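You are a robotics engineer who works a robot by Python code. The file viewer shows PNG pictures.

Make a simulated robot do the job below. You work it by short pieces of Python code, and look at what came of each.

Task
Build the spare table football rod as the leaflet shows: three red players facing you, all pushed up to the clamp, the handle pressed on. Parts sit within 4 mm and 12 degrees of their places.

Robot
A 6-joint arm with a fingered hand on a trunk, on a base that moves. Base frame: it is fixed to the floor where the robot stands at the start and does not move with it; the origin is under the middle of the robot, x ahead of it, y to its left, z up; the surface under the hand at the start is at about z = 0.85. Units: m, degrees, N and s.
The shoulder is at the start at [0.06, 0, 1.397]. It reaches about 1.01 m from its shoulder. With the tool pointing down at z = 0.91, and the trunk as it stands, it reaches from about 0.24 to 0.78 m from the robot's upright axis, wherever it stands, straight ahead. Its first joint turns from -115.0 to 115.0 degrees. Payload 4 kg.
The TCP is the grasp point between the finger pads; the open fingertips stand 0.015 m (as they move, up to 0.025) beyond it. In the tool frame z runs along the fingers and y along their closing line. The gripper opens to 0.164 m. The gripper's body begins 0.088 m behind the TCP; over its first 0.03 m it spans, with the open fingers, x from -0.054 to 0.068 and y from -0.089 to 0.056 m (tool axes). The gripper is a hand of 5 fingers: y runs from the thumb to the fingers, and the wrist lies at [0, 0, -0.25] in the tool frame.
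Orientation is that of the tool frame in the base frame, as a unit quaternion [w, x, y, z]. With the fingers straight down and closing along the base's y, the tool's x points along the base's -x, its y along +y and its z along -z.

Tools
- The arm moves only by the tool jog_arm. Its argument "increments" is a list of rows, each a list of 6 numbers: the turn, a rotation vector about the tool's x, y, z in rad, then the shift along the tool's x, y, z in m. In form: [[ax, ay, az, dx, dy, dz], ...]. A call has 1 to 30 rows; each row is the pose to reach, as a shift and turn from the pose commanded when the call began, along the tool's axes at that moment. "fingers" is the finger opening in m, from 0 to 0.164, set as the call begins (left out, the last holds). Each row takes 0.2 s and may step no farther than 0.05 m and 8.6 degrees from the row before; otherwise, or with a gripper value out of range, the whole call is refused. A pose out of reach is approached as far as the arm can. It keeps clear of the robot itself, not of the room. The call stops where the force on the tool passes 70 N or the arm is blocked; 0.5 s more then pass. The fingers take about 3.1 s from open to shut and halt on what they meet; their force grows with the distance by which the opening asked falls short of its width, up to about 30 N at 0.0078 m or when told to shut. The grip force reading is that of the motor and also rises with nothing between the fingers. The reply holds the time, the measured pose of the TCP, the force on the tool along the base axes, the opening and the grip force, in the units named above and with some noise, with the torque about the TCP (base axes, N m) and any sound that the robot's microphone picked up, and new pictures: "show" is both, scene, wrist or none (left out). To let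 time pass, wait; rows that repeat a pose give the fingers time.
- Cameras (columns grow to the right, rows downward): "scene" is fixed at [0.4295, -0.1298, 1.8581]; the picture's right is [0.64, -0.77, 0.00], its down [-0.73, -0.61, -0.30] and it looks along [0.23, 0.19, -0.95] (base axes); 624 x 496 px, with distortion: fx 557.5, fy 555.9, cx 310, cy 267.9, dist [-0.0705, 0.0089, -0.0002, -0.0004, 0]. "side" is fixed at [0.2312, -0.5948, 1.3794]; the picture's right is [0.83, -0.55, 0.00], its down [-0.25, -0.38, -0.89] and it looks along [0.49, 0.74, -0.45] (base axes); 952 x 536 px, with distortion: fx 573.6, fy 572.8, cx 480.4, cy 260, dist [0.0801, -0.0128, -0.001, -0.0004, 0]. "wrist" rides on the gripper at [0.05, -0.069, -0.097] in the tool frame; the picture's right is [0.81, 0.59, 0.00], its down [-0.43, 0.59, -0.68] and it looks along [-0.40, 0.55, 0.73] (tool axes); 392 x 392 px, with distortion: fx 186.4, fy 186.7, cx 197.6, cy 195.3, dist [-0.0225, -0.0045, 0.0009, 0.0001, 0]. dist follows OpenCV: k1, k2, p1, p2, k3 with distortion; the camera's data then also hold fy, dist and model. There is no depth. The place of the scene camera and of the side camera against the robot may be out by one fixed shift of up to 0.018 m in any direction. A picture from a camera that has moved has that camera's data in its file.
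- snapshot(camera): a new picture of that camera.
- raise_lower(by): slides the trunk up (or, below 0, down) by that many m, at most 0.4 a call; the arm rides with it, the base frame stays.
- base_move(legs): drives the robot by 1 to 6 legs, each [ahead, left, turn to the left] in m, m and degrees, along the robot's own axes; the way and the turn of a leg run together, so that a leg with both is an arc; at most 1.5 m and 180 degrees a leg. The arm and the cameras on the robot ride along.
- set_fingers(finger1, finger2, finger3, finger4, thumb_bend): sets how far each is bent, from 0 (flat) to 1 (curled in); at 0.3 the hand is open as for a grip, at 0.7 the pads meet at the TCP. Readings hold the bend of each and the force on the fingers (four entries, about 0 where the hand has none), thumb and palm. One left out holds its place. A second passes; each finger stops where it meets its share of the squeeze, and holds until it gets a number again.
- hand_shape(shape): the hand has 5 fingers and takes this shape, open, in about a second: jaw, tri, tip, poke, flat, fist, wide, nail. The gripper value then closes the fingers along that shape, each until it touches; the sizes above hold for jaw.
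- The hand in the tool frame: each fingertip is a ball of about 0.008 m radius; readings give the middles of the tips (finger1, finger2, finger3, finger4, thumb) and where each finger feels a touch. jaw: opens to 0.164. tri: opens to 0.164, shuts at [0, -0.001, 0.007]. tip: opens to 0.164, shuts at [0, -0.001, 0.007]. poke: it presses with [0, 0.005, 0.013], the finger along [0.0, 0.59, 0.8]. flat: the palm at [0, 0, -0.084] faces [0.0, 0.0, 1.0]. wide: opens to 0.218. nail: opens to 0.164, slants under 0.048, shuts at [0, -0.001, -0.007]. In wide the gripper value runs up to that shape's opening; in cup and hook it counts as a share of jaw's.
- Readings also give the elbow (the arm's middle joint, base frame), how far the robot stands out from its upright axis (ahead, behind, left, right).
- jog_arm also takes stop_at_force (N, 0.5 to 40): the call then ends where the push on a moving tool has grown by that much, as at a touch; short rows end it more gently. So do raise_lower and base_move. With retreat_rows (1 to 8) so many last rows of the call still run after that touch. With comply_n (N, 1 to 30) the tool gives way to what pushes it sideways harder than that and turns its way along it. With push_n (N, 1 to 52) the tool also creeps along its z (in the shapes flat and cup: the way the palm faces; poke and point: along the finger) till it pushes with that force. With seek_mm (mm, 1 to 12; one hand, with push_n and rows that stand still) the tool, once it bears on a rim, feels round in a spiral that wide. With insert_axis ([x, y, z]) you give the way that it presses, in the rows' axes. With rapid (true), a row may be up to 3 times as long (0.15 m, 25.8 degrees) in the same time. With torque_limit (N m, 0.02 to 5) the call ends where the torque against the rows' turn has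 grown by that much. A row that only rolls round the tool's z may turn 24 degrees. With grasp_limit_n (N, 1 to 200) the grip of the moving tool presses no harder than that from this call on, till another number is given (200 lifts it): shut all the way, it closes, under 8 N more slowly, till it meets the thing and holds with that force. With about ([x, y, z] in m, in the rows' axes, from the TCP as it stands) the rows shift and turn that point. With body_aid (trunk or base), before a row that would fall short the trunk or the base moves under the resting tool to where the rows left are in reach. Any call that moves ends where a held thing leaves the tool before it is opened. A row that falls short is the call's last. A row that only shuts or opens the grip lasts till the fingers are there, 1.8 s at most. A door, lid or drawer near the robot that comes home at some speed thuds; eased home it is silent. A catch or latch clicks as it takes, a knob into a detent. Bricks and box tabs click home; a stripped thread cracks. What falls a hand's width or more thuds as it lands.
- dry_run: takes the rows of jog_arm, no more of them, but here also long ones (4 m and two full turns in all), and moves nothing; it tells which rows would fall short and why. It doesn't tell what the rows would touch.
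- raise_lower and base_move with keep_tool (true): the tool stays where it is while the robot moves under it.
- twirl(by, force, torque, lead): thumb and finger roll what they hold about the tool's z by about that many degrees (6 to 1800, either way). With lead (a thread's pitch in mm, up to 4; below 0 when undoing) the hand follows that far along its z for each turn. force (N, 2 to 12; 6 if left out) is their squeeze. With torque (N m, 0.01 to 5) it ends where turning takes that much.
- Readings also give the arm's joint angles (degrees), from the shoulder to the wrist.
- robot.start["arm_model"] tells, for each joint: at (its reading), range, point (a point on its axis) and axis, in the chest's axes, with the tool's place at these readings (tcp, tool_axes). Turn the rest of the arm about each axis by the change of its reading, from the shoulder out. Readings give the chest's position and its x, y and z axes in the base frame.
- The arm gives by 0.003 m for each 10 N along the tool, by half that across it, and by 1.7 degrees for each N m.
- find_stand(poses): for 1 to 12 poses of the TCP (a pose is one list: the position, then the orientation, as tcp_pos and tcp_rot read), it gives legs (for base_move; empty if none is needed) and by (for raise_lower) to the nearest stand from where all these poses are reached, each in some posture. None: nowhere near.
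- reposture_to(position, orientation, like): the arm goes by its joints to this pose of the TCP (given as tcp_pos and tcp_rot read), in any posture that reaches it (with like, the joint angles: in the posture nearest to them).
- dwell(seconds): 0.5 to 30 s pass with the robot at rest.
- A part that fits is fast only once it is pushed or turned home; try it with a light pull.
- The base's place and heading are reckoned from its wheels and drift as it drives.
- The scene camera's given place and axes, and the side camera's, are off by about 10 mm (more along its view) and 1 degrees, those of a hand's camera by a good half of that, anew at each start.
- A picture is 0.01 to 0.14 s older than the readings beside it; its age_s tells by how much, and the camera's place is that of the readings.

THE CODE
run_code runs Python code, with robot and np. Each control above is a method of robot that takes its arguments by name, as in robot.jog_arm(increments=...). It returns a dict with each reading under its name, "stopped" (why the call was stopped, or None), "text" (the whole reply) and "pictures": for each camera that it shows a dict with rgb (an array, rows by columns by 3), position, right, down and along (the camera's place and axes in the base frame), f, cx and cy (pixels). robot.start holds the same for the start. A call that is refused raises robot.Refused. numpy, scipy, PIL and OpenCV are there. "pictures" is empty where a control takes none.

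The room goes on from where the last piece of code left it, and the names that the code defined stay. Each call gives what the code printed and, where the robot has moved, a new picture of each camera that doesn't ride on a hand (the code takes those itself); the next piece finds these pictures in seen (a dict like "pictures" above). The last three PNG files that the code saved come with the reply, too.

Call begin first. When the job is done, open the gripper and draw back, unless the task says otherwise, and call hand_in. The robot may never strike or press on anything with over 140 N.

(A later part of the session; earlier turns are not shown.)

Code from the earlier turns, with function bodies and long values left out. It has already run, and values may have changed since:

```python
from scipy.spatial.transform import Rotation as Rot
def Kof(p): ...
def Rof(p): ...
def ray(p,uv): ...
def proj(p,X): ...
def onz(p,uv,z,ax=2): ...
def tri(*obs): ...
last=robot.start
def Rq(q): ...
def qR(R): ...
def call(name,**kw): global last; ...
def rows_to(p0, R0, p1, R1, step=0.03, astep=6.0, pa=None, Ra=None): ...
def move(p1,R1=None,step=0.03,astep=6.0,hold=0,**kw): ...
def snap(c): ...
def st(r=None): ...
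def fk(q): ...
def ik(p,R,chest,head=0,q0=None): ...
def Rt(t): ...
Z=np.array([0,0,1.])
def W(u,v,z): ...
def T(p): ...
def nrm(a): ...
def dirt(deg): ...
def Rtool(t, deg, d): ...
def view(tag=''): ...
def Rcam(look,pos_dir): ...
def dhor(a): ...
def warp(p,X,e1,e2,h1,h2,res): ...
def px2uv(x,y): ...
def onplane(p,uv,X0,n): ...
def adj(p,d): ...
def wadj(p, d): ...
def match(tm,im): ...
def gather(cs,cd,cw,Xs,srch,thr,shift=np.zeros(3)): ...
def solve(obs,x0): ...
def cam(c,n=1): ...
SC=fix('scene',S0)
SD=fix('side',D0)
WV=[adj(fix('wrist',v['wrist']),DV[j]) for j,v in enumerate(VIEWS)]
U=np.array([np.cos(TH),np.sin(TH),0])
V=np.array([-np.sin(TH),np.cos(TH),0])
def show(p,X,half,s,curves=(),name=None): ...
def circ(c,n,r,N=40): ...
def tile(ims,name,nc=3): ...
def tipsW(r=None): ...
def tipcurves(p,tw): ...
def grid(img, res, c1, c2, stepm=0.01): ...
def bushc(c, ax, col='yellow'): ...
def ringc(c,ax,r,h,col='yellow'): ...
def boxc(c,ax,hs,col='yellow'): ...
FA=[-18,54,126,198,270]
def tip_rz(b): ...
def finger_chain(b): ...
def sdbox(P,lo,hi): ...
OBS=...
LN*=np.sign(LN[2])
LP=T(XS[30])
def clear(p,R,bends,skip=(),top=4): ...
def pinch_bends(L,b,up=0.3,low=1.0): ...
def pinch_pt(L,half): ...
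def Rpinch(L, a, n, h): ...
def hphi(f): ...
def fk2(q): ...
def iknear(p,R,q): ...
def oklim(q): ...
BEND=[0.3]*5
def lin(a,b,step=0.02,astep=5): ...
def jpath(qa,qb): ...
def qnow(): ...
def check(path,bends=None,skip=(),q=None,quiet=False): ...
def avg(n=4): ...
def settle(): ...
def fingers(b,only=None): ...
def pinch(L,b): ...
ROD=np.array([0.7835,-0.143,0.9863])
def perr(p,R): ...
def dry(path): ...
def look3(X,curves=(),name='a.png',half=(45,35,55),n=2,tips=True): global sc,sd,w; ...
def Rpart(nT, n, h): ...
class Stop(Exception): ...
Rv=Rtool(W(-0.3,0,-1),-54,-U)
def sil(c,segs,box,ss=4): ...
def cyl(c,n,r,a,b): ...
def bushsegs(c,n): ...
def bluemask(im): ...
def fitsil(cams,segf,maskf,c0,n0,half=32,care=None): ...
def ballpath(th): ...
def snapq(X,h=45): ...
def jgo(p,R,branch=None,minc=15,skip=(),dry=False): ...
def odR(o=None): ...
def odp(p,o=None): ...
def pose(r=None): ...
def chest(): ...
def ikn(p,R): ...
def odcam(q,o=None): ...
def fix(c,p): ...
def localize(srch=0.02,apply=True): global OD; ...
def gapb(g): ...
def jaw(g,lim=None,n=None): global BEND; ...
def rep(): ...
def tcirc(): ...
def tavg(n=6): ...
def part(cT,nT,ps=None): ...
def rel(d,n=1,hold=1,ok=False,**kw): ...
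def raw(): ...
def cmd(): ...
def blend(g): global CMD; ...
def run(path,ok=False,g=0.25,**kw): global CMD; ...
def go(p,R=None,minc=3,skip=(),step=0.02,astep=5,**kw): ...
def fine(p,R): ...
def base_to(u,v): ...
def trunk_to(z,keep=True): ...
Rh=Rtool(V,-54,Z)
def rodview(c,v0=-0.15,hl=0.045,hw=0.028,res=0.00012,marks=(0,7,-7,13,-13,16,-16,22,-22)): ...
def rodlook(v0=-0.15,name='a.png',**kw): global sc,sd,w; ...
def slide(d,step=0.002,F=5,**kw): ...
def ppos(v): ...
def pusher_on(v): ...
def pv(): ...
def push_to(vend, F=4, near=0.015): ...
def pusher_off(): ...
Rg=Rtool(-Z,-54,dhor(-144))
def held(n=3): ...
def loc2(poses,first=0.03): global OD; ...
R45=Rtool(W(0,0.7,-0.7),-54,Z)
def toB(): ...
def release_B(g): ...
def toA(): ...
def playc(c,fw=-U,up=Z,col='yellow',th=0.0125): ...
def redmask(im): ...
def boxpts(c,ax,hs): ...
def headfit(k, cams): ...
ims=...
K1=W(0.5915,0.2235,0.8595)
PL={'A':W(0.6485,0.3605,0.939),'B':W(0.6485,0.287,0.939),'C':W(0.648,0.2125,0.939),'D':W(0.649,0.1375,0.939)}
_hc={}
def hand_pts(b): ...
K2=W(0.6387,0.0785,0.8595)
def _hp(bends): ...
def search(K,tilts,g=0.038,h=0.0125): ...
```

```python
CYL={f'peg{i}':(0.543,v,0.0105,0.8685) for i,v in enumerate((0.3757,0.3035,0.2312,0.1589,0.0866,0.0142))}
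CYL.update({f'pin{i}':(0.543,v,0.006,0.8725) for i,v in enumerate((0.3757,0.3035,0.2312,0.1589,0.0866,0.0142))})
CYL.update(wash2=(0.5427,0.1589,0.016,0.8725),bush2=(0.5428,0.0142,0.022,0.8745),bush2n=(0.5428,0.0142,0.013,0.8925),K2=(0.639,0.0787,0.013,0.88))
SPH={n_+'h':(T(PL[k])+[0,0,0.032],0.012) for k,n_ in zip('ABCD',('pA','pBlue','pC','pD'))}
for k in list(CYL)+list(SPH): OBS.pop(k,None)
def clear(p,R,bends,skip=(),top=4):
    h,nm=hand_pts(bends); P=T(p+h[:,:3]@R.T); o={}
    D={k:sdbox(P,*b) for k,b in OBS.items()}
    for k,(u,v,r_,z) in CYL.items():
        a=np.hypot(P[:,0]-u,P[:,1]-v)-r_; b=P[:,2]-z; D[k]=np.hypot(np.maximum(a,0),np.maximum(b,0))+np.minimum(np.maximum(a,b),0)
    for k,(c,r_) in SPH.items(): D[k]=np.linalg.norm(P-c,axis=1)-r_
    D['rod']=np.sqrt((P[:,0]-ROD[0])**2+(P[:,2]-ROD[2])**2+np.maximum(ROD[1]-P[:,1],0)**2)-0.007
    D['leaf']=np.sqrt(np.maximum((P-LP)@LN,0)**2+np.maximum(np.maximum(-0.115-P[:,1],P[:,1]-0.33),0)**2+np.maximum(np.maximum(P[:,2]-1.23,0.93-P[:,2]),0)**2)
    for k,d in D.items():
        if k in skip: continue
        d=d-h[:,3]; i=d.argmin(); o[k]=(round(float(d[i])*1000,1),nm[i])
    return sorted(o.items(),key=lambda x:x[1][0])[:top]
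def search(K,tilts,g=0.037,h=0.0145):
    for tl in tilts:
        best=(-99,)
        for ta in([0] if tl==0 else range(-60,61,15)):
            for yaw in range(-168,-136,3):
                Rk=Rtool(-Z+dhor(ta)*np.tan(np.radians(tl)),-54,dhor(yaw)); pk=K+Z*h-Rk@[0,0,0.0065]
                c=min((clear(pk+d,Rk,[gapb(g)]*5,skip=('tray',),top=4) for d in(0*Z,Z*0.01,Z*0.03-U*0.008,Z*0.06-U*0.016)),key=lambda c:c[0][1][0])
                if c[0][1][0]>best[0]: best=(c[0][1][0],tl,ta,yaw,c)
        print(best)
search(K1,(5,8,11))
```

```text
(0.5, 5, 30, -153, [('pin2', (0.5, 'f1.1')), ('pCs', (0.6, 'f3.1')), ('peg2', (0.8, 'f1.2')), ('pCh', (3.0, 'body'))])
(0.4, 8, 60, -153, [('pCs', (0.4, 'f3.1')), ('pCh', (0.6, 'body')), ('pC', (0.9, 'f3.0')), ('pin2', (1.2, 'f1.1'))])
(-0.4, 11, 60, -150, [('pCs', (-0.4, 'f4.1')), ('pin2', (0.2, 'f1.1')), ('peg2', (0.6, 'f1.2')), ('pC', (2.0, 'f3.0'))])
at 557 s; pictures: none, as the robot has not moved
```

```python
go(W(0.55,0.22,1.04),Rv)
jaw(0.035)
Rk=Rtool(-Z+dhor(5)*np.tan(np.radians(6)),-54,dhor(-153)); pk=K1+Z*0.0145-Rk@[0,0,0.0065]
for d in(0*Z,Z*0.01,Z*0.022,Z*0.04-U*0.004,Z*0.06-U*0.008,Z*0.1-U*0.01): print(ikn(pk+d,Rk)[0],clear(pk+d,Rk,BEND,skip=('tray',)))
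jgo(pk+Z*0.16-U*0.01,Rk,0)
go(pk+Z*0.06-U*0.008,Rk,minc=1,step=0.012); go(pk+Z*0.022,Rk,minc=1,step=0.006,stop_at_force=3); print(fine(pk+Z*0.022,Rk))
look3(K1+Z*0.03,ringc(K1,Z,.013,.02),half=(65,45,55))
```

```text
[-17.  52. 116. -19.   7. -18.] [('pin2', (-0.9, 'f1.1')), ('peg2', (-0.1, 'f1.2')), ('pCs', (1.4, 'f3.1')), ('pC', (5.8, 'f4.1'))]
[-17.  50. 116. -17.   8. -19.] [('pC', (5.8, 'f4.1')), ('pCs', (6.3, 'f3.2')), ('pin2', (7.4, 'f1.2')), ('peg2', (7.8, 'f1.2'))]
[-17.  49. 117. -15.   9. -21.] [('pC', (5.8, 'f4.1')), ('pCs', (13.2, 'f3.2')), ('pCh', (15.8, 'f4.0')), ('pBlue', (16.2, 'f3.0'))]
[-17.  45. 119. -13.  10. -23.] [('pC', (9.2, 'f4.0')), ('pCh', (16.8, 'f4.0')), ('pBlue', (17.1, 'f3.0')), ('pBlueh', (23.9, 'f3.0'))]
[-17.  42. 121. -12.  11. -24.] [('pC', (12.6, 'f3.1')), ('pCh', (18.7, 'f4.1')), ('pBlue', (23.2, 'f3.1')), ('pBlueh', (25.6, 'f3.0'))]
[-17.  36. 123.  -9.  15. -27.] [('pCh', (24.6, 'f4.1')), ('pC', (27.7, 'f3.2')), ('pBlueh', (38.2, 'f3.1')), ('pBlue', (39.1, 'f3.1'))]
jgo 6 [-17.  27. 125.  -6.  23. -30.] ((57.2, 'f3.2'), 'pCh')
(array([-0.1, -0.4,  0.6]), array([-0.07,  0.  ,  0.18]))
at 569 s; pictures: scene, side, a.png
```

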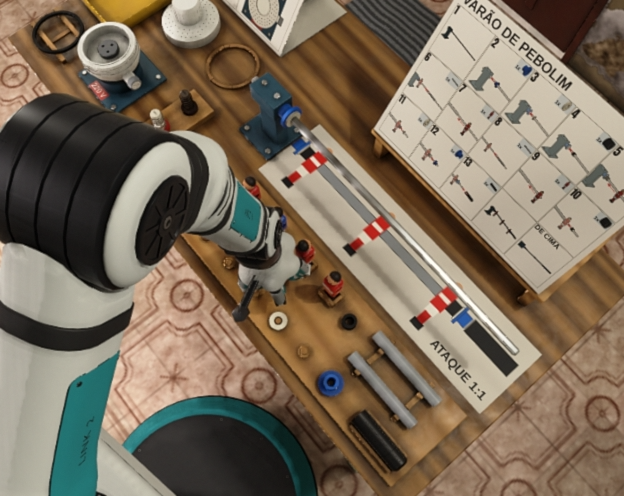

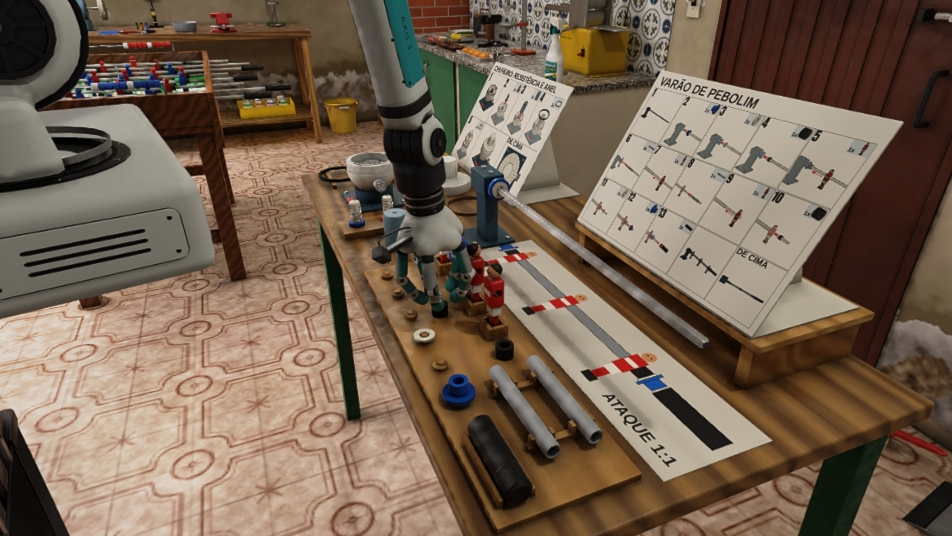

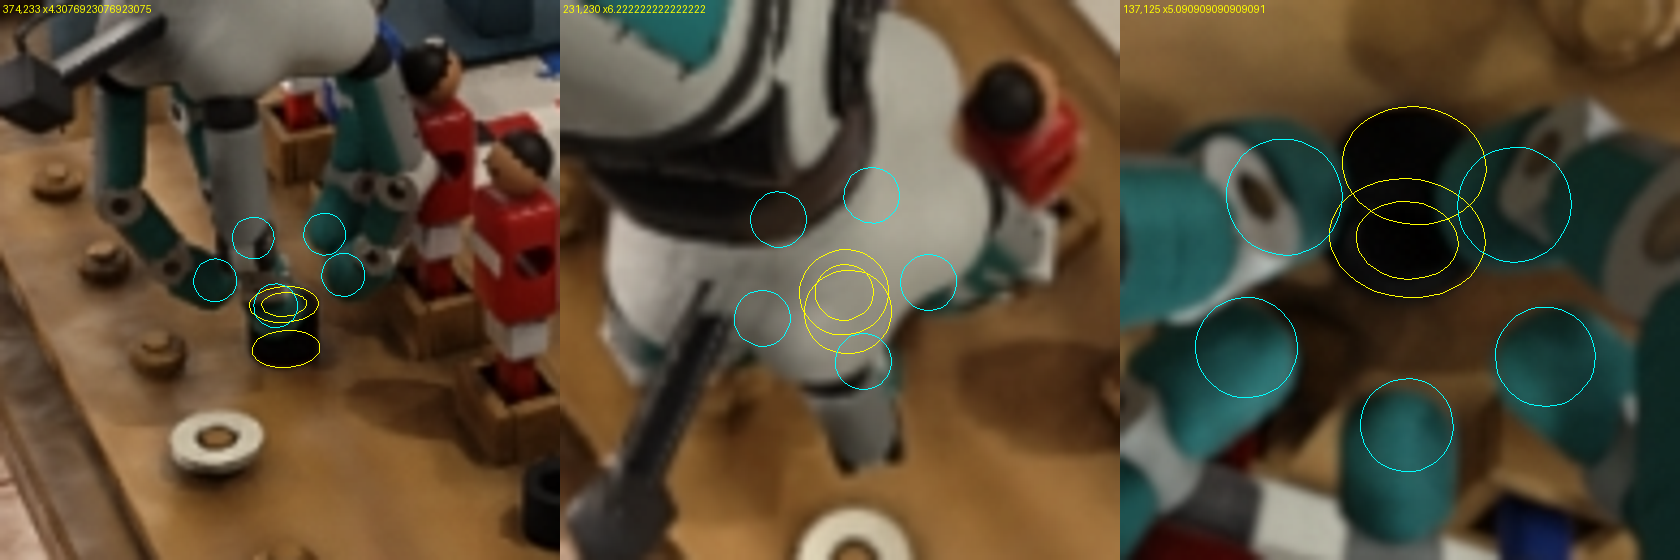

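```python
r=go(pk,Rk,minc=-3,step=0.002,stop_at_force=3,ok=True); print(perr(pk,Rk),last['finger forces'])
jaw(0.008,lim=10); rep(); pG,RG=pose()
go(pk+Z*0.012,Rk,step=0.003,minc=-3); held(5)
go(pk+Z*0.04-U*0.006,Rk,step=0.007,minc=-3); go(pk+Z*0.08-U*0.025,Rk,step=0.01); tc,ts=tavg(4); print(tc)
nT=RG.T@Z; cT=tc[:3]-nT*0.0145
look3(part(cT,nT)[0],ringc(*part(cT,nT),.013,.02),half=(30,30,45),tips=False)
```

```text
(array([ 1.4,  0. , -1. ]), array([-0.07,  0.  ,  0.18])) [0.0, 0.0, 0.0, 0.0, 0.0, 0.0]
gap 0.0209 gf 9.6 ff [9.6, 8.7, 9.5, 8.9, 9.2, 0.0] F [-0.16, -0.13, 0.01] r [0.0187 0.0187 0.0182 0.0184 0.0182] z [0.0066 0.0061 0.0063 0.0058 0.0058] 
 touch [[0.0129, -0.005, 0.008], [0.0084, 0.0098, 0.0058], [-0.0074, 0.0123, 0.0064], [-0.0125, -0.0036, 0.0065], [-0.0008, -0.013, 0.0059]]
[0.0006 0.0007 0.0064 0.0134]
at 582 s; pictures: scene, side, a.png
```

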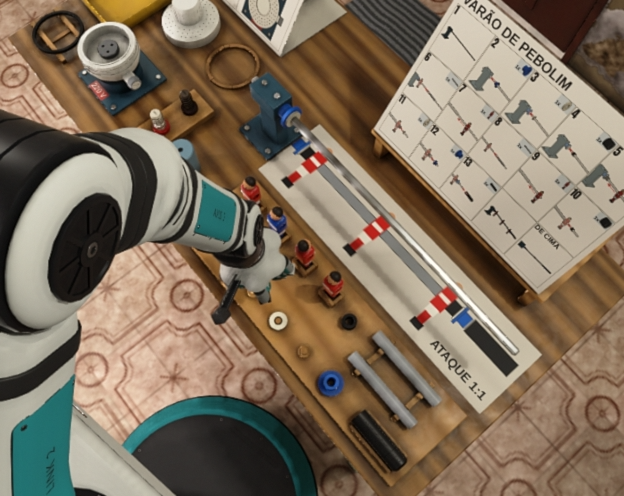

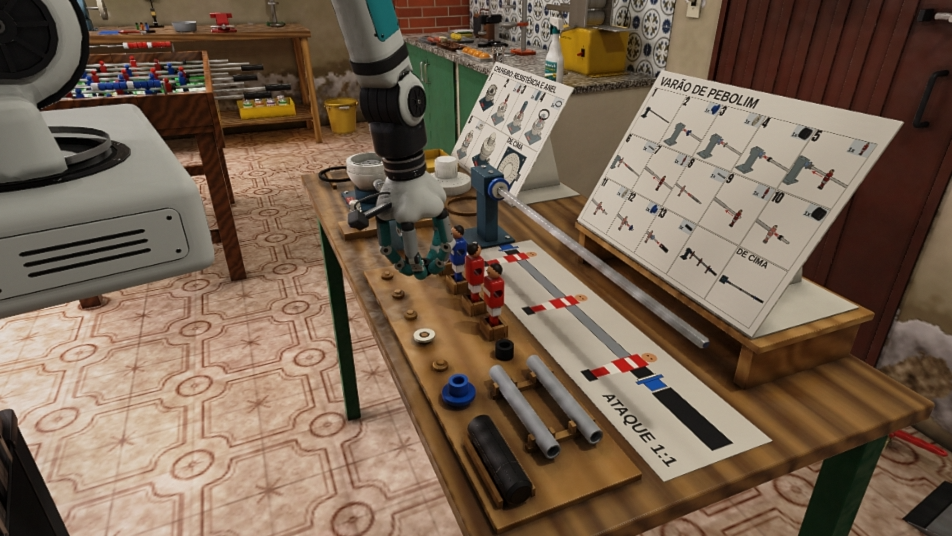

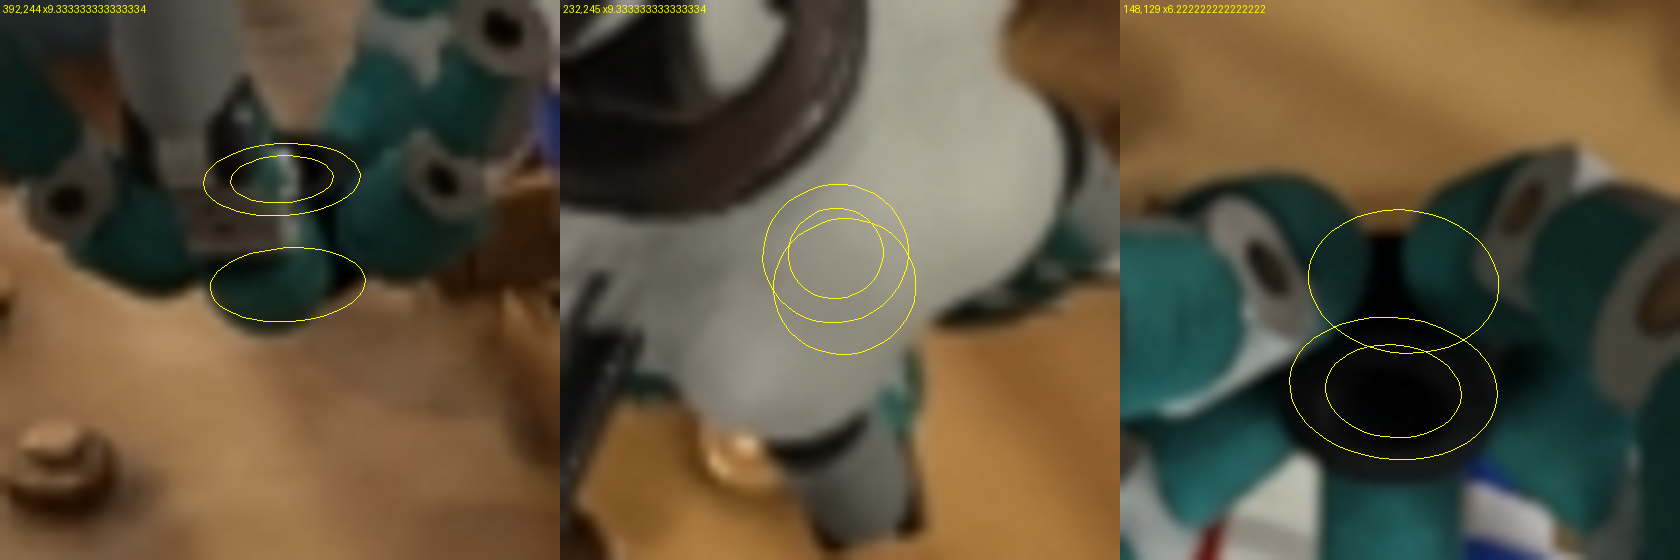

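```python
cT=tc[:3]-nT*0.012
def align(aT,R,a=V):
    b=R@aT; ax=np.cross(b,a); return Rot.from_rotvec(nrm(ax)*np.arctan2(np.linalg.norm(ax),b@a)).as_matrix()@R if np.linalg.norm(ax)>1e-9 else R
def toB():
    p,R=cmd(); go(p*[1,1,0]+Z*1.08,R,minc=-3,step=0.015); jgo(W(0.62,0.2,1.10),Rg,0); held()
    base_to(0.125,-0.675); held()
    trunk_to(1.16)
    loc2([(W(0.72,-0.24,1.05),R45),(W(0.76,-0.21,1.02),Rtool(W(0,0.85,-0.5),-54,Z))])
toB()
Rb=align(-nT,Rh); jgo(W(ROD[0],-0.205,ROD[2]),Rb,0); held()
tc,ts=tavg(4); print(tc); cT=tc[:3]-nT*0.012
pt=W(*ROD)-V*0.007-Rb@cT-Z*0.0005
go(pt,Rb,step=0.01,skip=('rod',)); print(perr(pt,Rb)); rodlook()
```

```text
jgo 4 [-11.  24. 116.   0.  40. -50.] ((96.6, 'f3.2'), 'pCh')
base [ 0.1245 -0.6703  0.    ] 2.7 tcp [ 0.6159 -0.4747  1.0988]
chest z 1.1613 tcp [ 0.6174 -0.4749  1.1004] [-10.8, 8.7, 0.0, 109.1, -0.1, 62.0, -50.3]
jgo 21 [-12.  35.  90.  58.  50.  41.] ((102.3, 'f1.2'), 'rod')
localize 6 pts, rms px 0.32 dx dy mm [ 19.2 -31.3] yaw -1.62
jgo 3 [-11.  47.  83.  78.  55.  24.] ((52.1, 'f2.2'), 'rod')
localize 7 pts, rms px 0.48 dx dy mm [ 20.3 -28.7] yaw -1.55
OD [ 19.8 -30. ] -1.58
jgo 4 [-7. 64. 73. 99. 75.  7.] ((34.9, 'f1.2'), 'rod')
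[-0.0004  0.0008  0.0061  0.0131]
(array([ 0.6, -0.2,  0.8]), array([-0.04, -0.27,  0.09]))
at 608 s; pictures: scene, side, a.png
```

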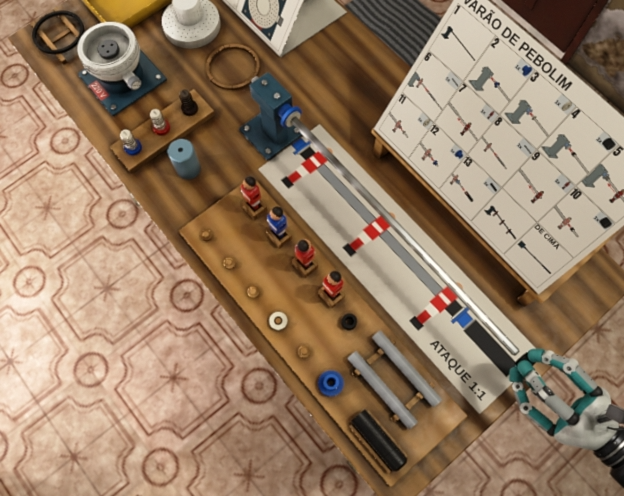

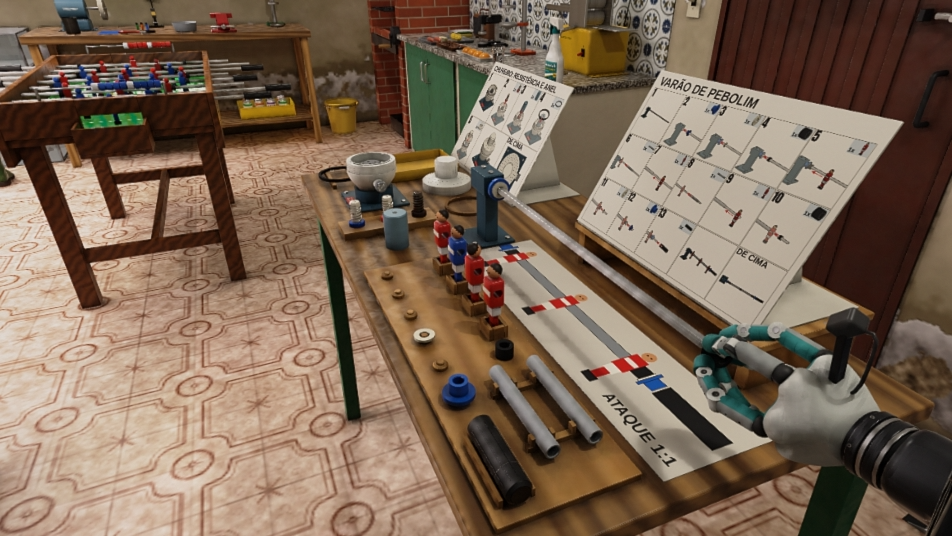

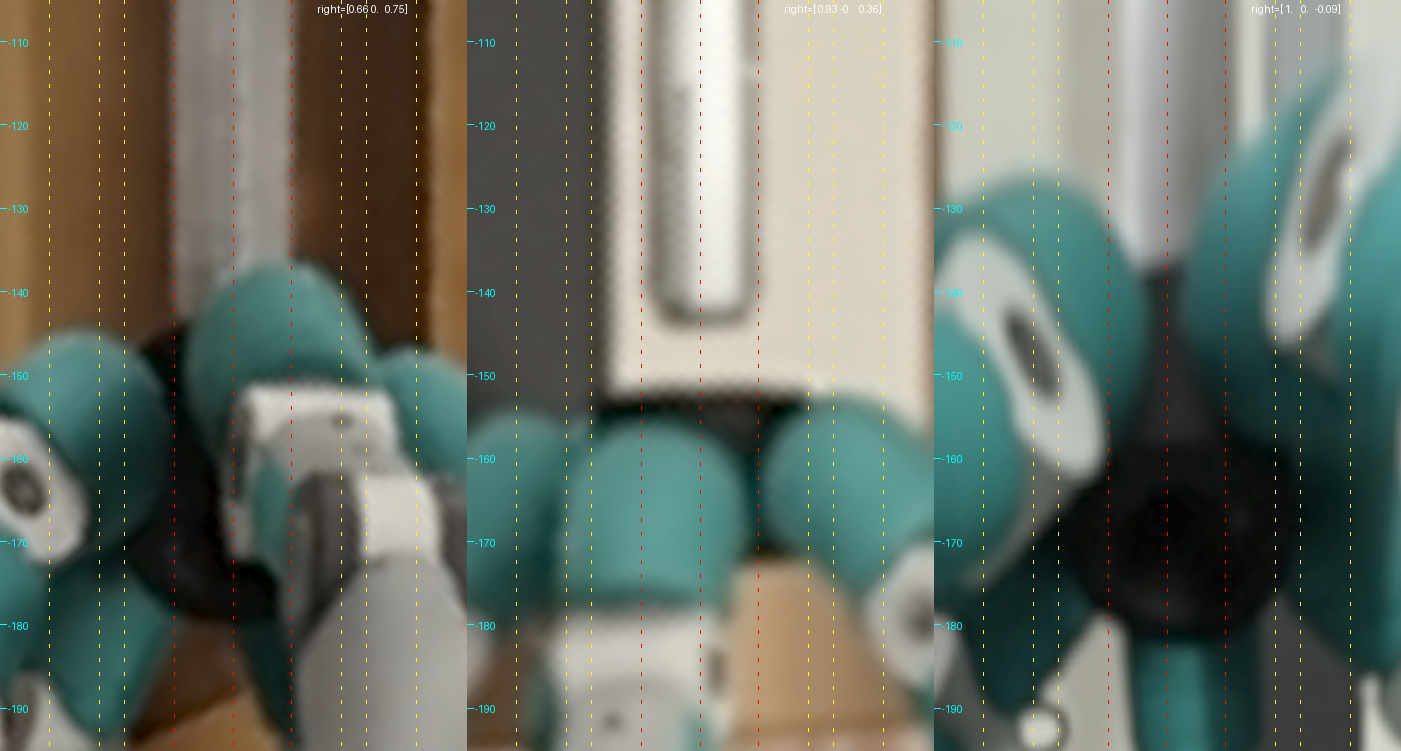

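```python
r=slide(V*0.026,0.001,F=4)
if not r['stopped']: r=slide(V*0.045,0.004,F=5)
rodlook(-0.12)
```

```text
at [ 0.7833 -0.1429  0.9869] F [-0.6 -0.2 -1.8] ff [6.8, 6.1, 8.0, 7.5, 6.0, 0.0]
at [ 0.7837 -0.0982  0.9864] F [-0.4 -0.5 -0.2] ff [6.5, 6.3, 7.3, 6.9, 6.8, 0.1]
at 617 s; pictures: scene, side, a.png
```

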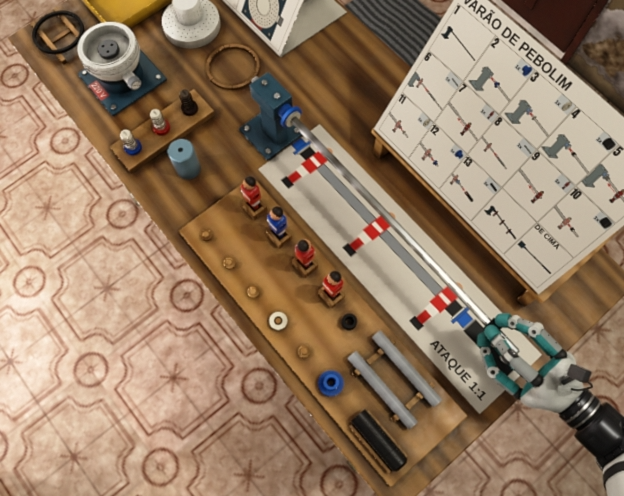

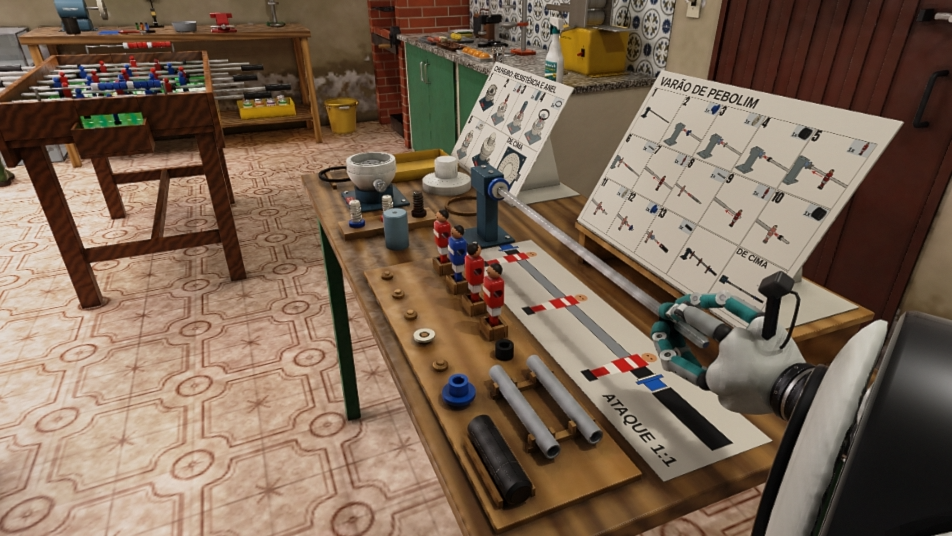

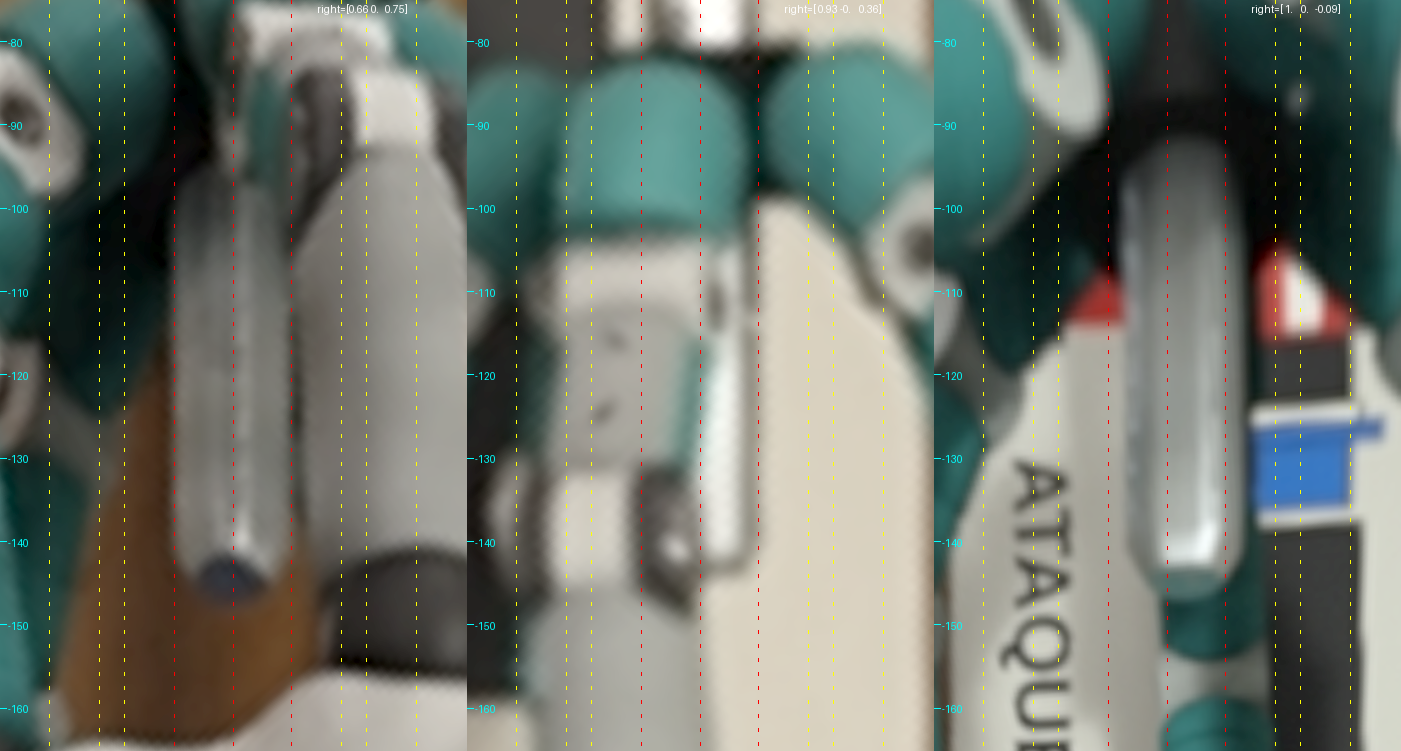

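```python
release_B(0.05); toA()
pusher_on(-0.125)
push_to(0.383)
pusher_off()
call('hand_shape',shape='jaw'); jaw(0.05)
jgo(W(0.58,0.3,1.08),Rv,0); call('dwell',seconds=1)
sd=cam('side',3);sc=cam('scene',3);w=cam('wrist',3)
tile([rodview(sc,0.40),rodview(sd,0.40)],'b.png')
tile([show(w,(196,150),150,4)],'a.png')
```

```text
jgo 7 [-11.  27.  96.  55.  52.  43.] ((35.0, 'f2.2'), 'rod')
jgo 16 [-10.  14. 100.   0.  66. -14.] ((162.8, 'f2.2'), 'rod')
chest z 1.3285 tcp [ 0.6591 -0.4704  1.1196] [-10.5, 26.2, 0.0, 108.3, 0.4, 45.3, -14.2]
base [ 0.1184 -0.0153  0.    ] 2.5 tcp [0.6497 0.193  1.1195]
jgo 4 [  0.  29. 108.   0.  43. -25.] ((102.4, 'f1.2'), 'pDh')
localize 13 pts, rms px 0.14 dx dy mm [ 24.3 -25.9] yaw -1.88
jgo 3 [ -2.  43.  88.   3.  60. -24.] ((70.3, 'f3.2'), 'rod')
localize 10 pts, rms px 0.18 dx dy mm [ 24.8 -22.6] yaw -2.04
OD [ 24.5 -24.3] -1.96
jgo 29 [ 39.  45.  88.  40.  60. 107.] ((62.8, 'f2.2'), 'rod')
tips [[-15.8, -0.9, -3.6], [17.7, -1.1, 3.6]] [0.0, 0.0, 0.0, 0.1, 0.0, 0.0]
v 0.0254 F [ 0.2 -0.  -0.1] [0.1, 0.0, 0.1, 0.1, 0.0, 0.1]
v 0.174 F [ 0.  -0.3  0. ] [0.1, 0.0, 0.0, 0.0, 0.1, 0.0]
v 0.3245 F [ 0.1 -0.1  0.8] [0.0, 0.0, 0.0, 0.0, 0.1, 0.1]
v 0.3601 F [-0.5  0.  -0.2] [0.0, 0.0, 0.0, 0.0, 0.0, 0.0]
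STOPPED jog_arm stopped in row 20: the force on the tool changed by as much as was asked; the commanded pose now lies on the row's line, as far along as the tool got
at [0.7841 0.3699 0.989 ] F [-0.1 -3.2  0. ] ff [0.0, 0.0, 2.7, 0.0, 0.7, 0.0]
rear face at 0.3873
STOPPED jog_arm stopped in row 3: the held thing left the tool; the commanded pose is now the measured one
jgo 29 [-21.  37.  99.  10.  58. -11.] ((71.1, 'f3.2'), 'pBlueh')
at 710 s; pictures: scene, side, b.png, a.png
```

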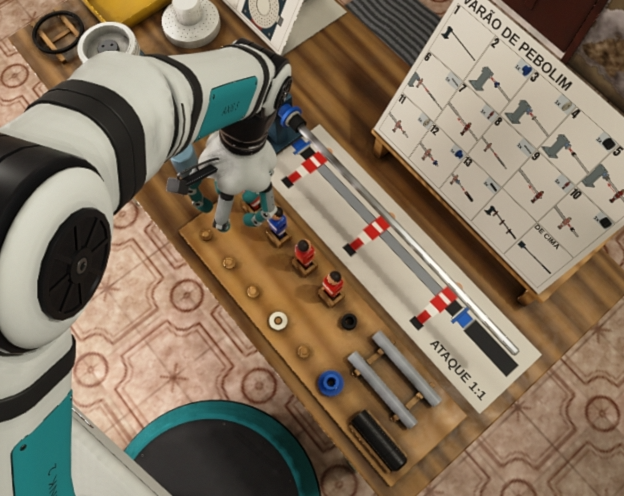

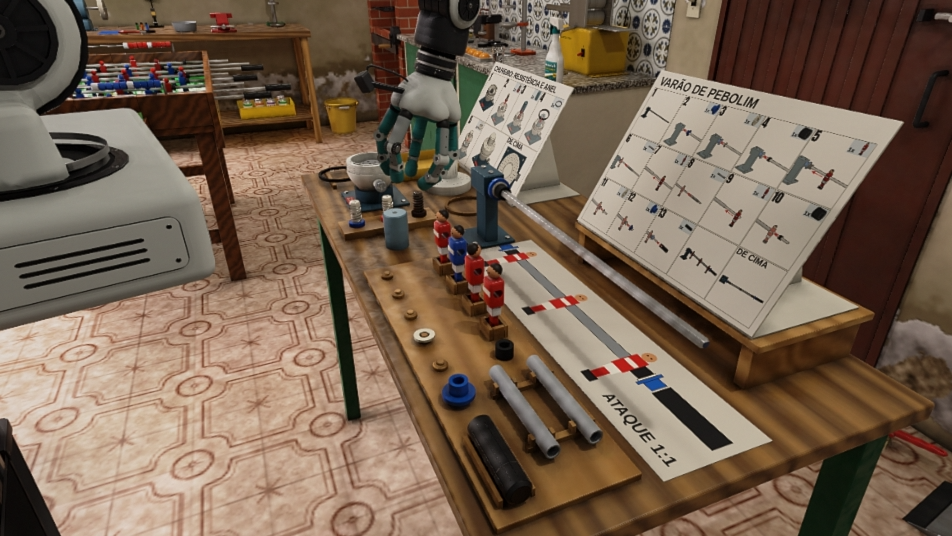

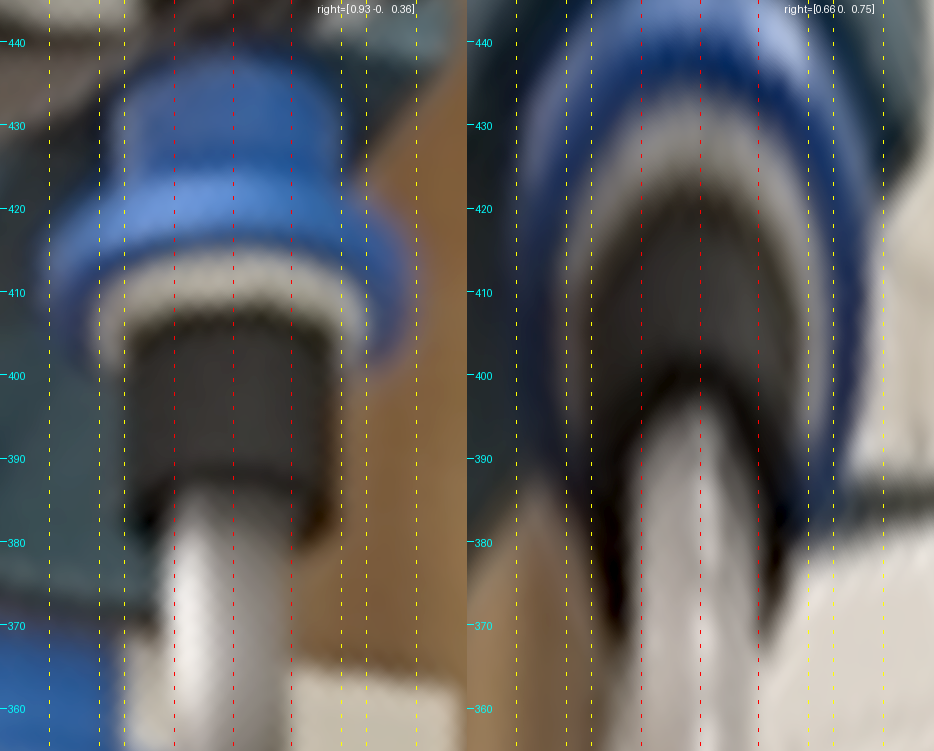

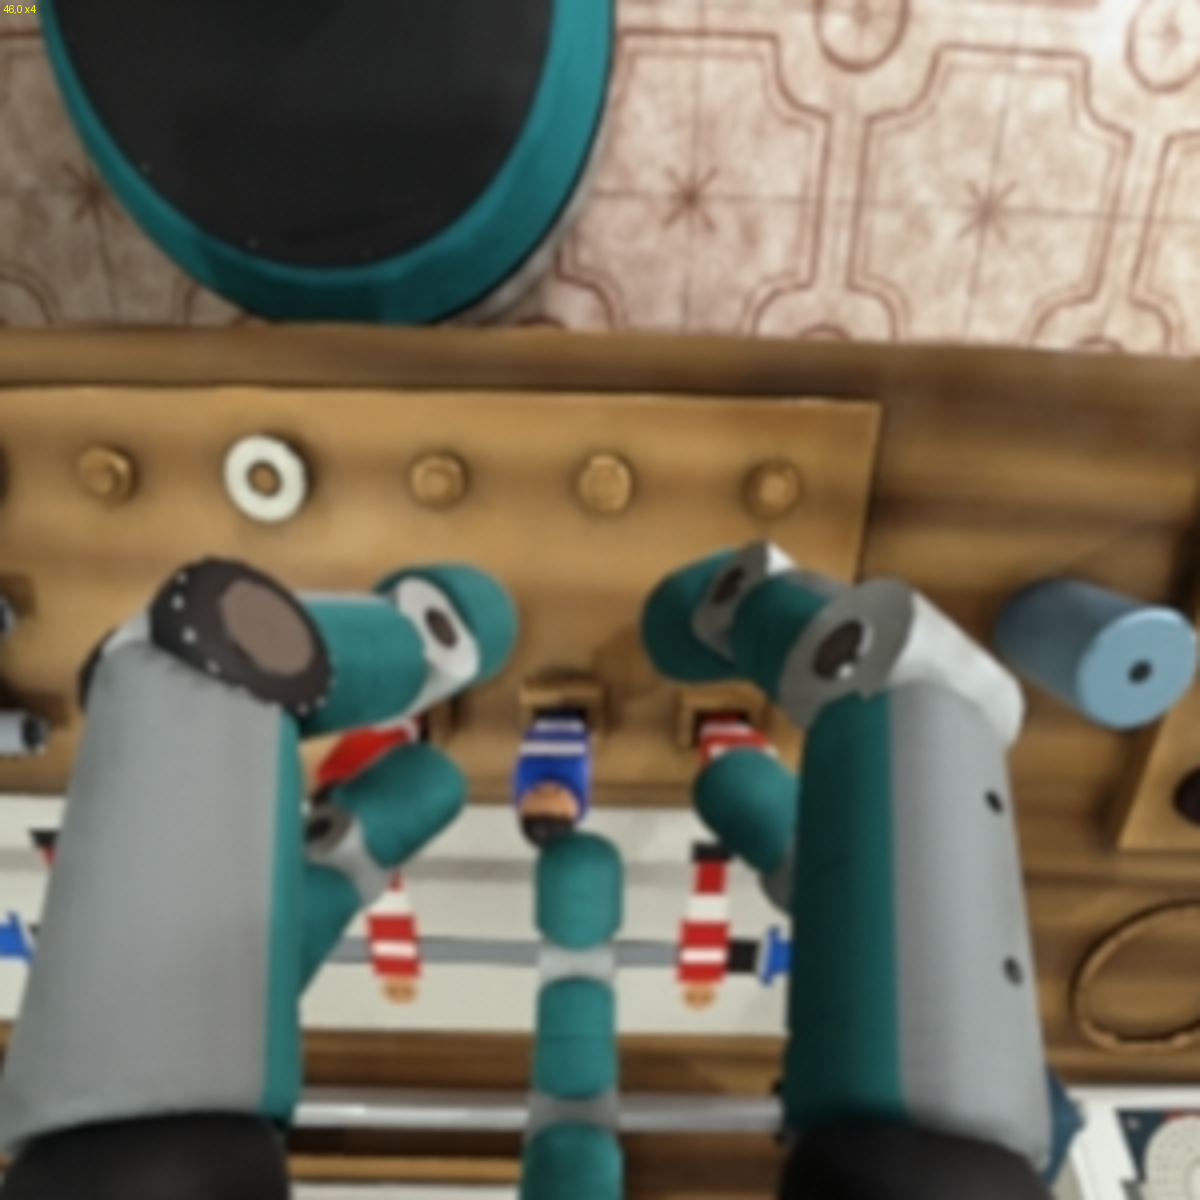

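```python
def trigap(g,lim=None):
    global BEND
    kw={} if lim is None else dict(grasp_limit_n=lim)
    call('jog_arm',increments=[[0]*6]*2,fingers=g,**kw); settle(); BEND=list(last['bend']); BEND[4]=gapb(max(2*np.hypot(*last['fingertips'][4][:2])-0.016,0))
call('hand_shape',shape='tri'); trigap(0.046); rep()
RT=Rtool(-Z,270,-U)
pg=PL['A']+Z*0.0115-U*0.001
jgo(pg+Z*0.12,RT,0)
go(pg+Z*0.045,RT,skip=('pA','pAh'))
go(pg,RT,step=0.006,skip=('pA','pAh'),stop_at_force=3); print(fine(pg,RT))
look3(PL['A'],playc(PL['A']),half=(45,35,70))
```

```text
gap 0.0459 gf 0.1 ff [0.1, 0.1, 0.0, 0.1, 0.0, 0.0] F [0.08, 0.21, 0.0] r [0.1181 0.0299 0.0307 0.1185 0.0309] z [-0.0109  0.0068  0.0075 -0.0115  0.006 ] 
 touch None
jgo 7 [-26.  41.  92.   0.  47.  37.] ((70.8, 'f2.2'), 'pAh')
(array([-0.1,  1.1,  1.2]), array([0.2 , 0.3 , 0.17]))
at 723 s; pictures: scene, side, a.png
```

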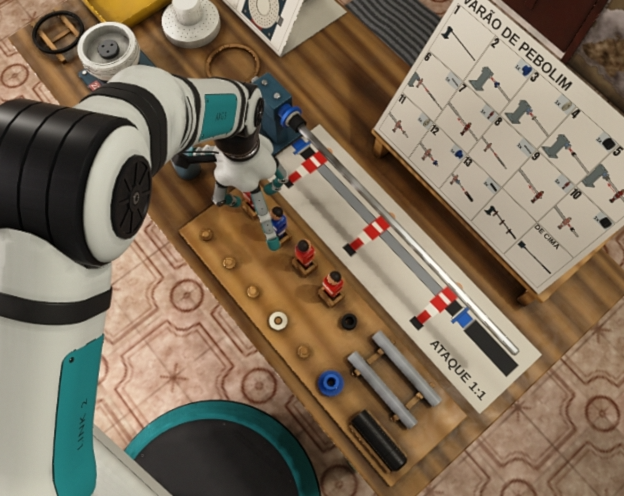

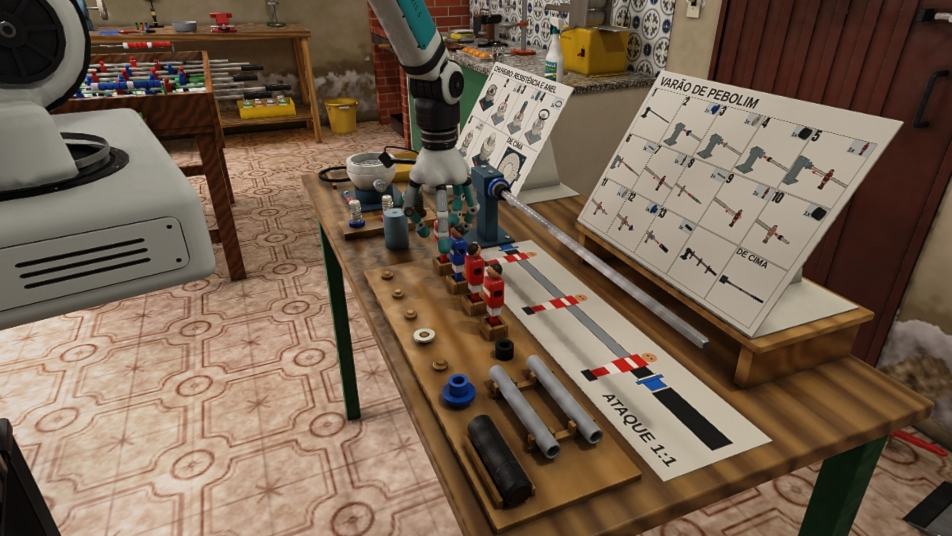

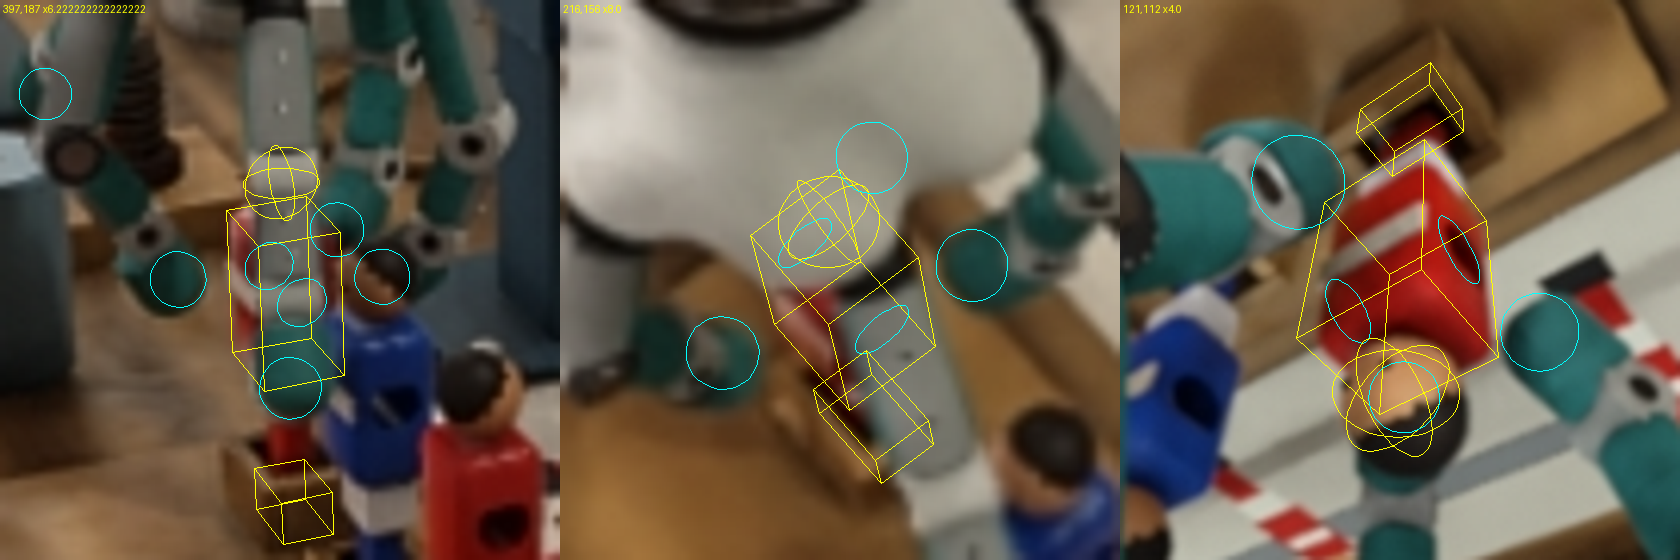

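```python
trigap(0.005,lim=14); rep()
go(pg+Z*0.03,RT,step=0.004,skip=('pA','pAh'),stop_at_force=6); held(3); rep()
for k in('pA',): OBS.pop(k)
SPH.pop('pAh')
go(pg+Z*0.06,RT,step=0.01); rep()
hT=RT.T@(PL['A']-pg)
def plview(hT,fT=np.array([0,-1.,0]),uT=np.array([0,0,-1.]),half=(50,35,70)):
    p,R=pose(); look3(p+R@hT,playc(p+R@hT,R@fT,R@uT),half=half,tips=False)
plview(hT)
```

```text
gap 0.0223 gf 14.0 ff [0.1, 8.8, 7.6, 0.0, 13.8, 0.0] F [2.67, -0.45, 0.09] r [0.0939 0.0174 0.0173 0.0942 0.019 ] z [0.0044 0.0059 0.0062 0.0044 0.0057] 
 touch [None, [0.0101, 0.0093, 0.0081], [-0.01, 0.009, 0.0083], None, [-0.0006, -0.0155, 0.0041]]
gap 0.0232 gf 14.3 ff [0.1, 8.3, 7.3, 0.0, 15.5, 0.0] F [0.35, -0.27, -0.64] r [0.0939 0.0167 0.0173 0.0942 0.019 ] z [0.0044 0.0063 0.0062 0.0044 0.0057] 
 touch [None, [0.0105, 0.008, 0.0079], [-0.0102, 0.0096, 0.0065], None, [-0.0002, -0.0147, 0.0048]]
gap 0.0232 gf 14.0 ff [0.1, 8.5, 7.4, 0.0, 15.5, 0.1] F [0.07, -0.13, -0.46] r [0.0939 0.0167 0.0173 0.0942 0.019 ] z [0.0044 0.0063 0.0062 0.0044 0.0057] 
 touch [None, [0.0095, 0.0081, 0.0069], [-0.0102, 0.0093, 0.0052], None, [0.0004, -0.0152, 0.0052]]
at 730 s; pictures: scene, side, a.png
```

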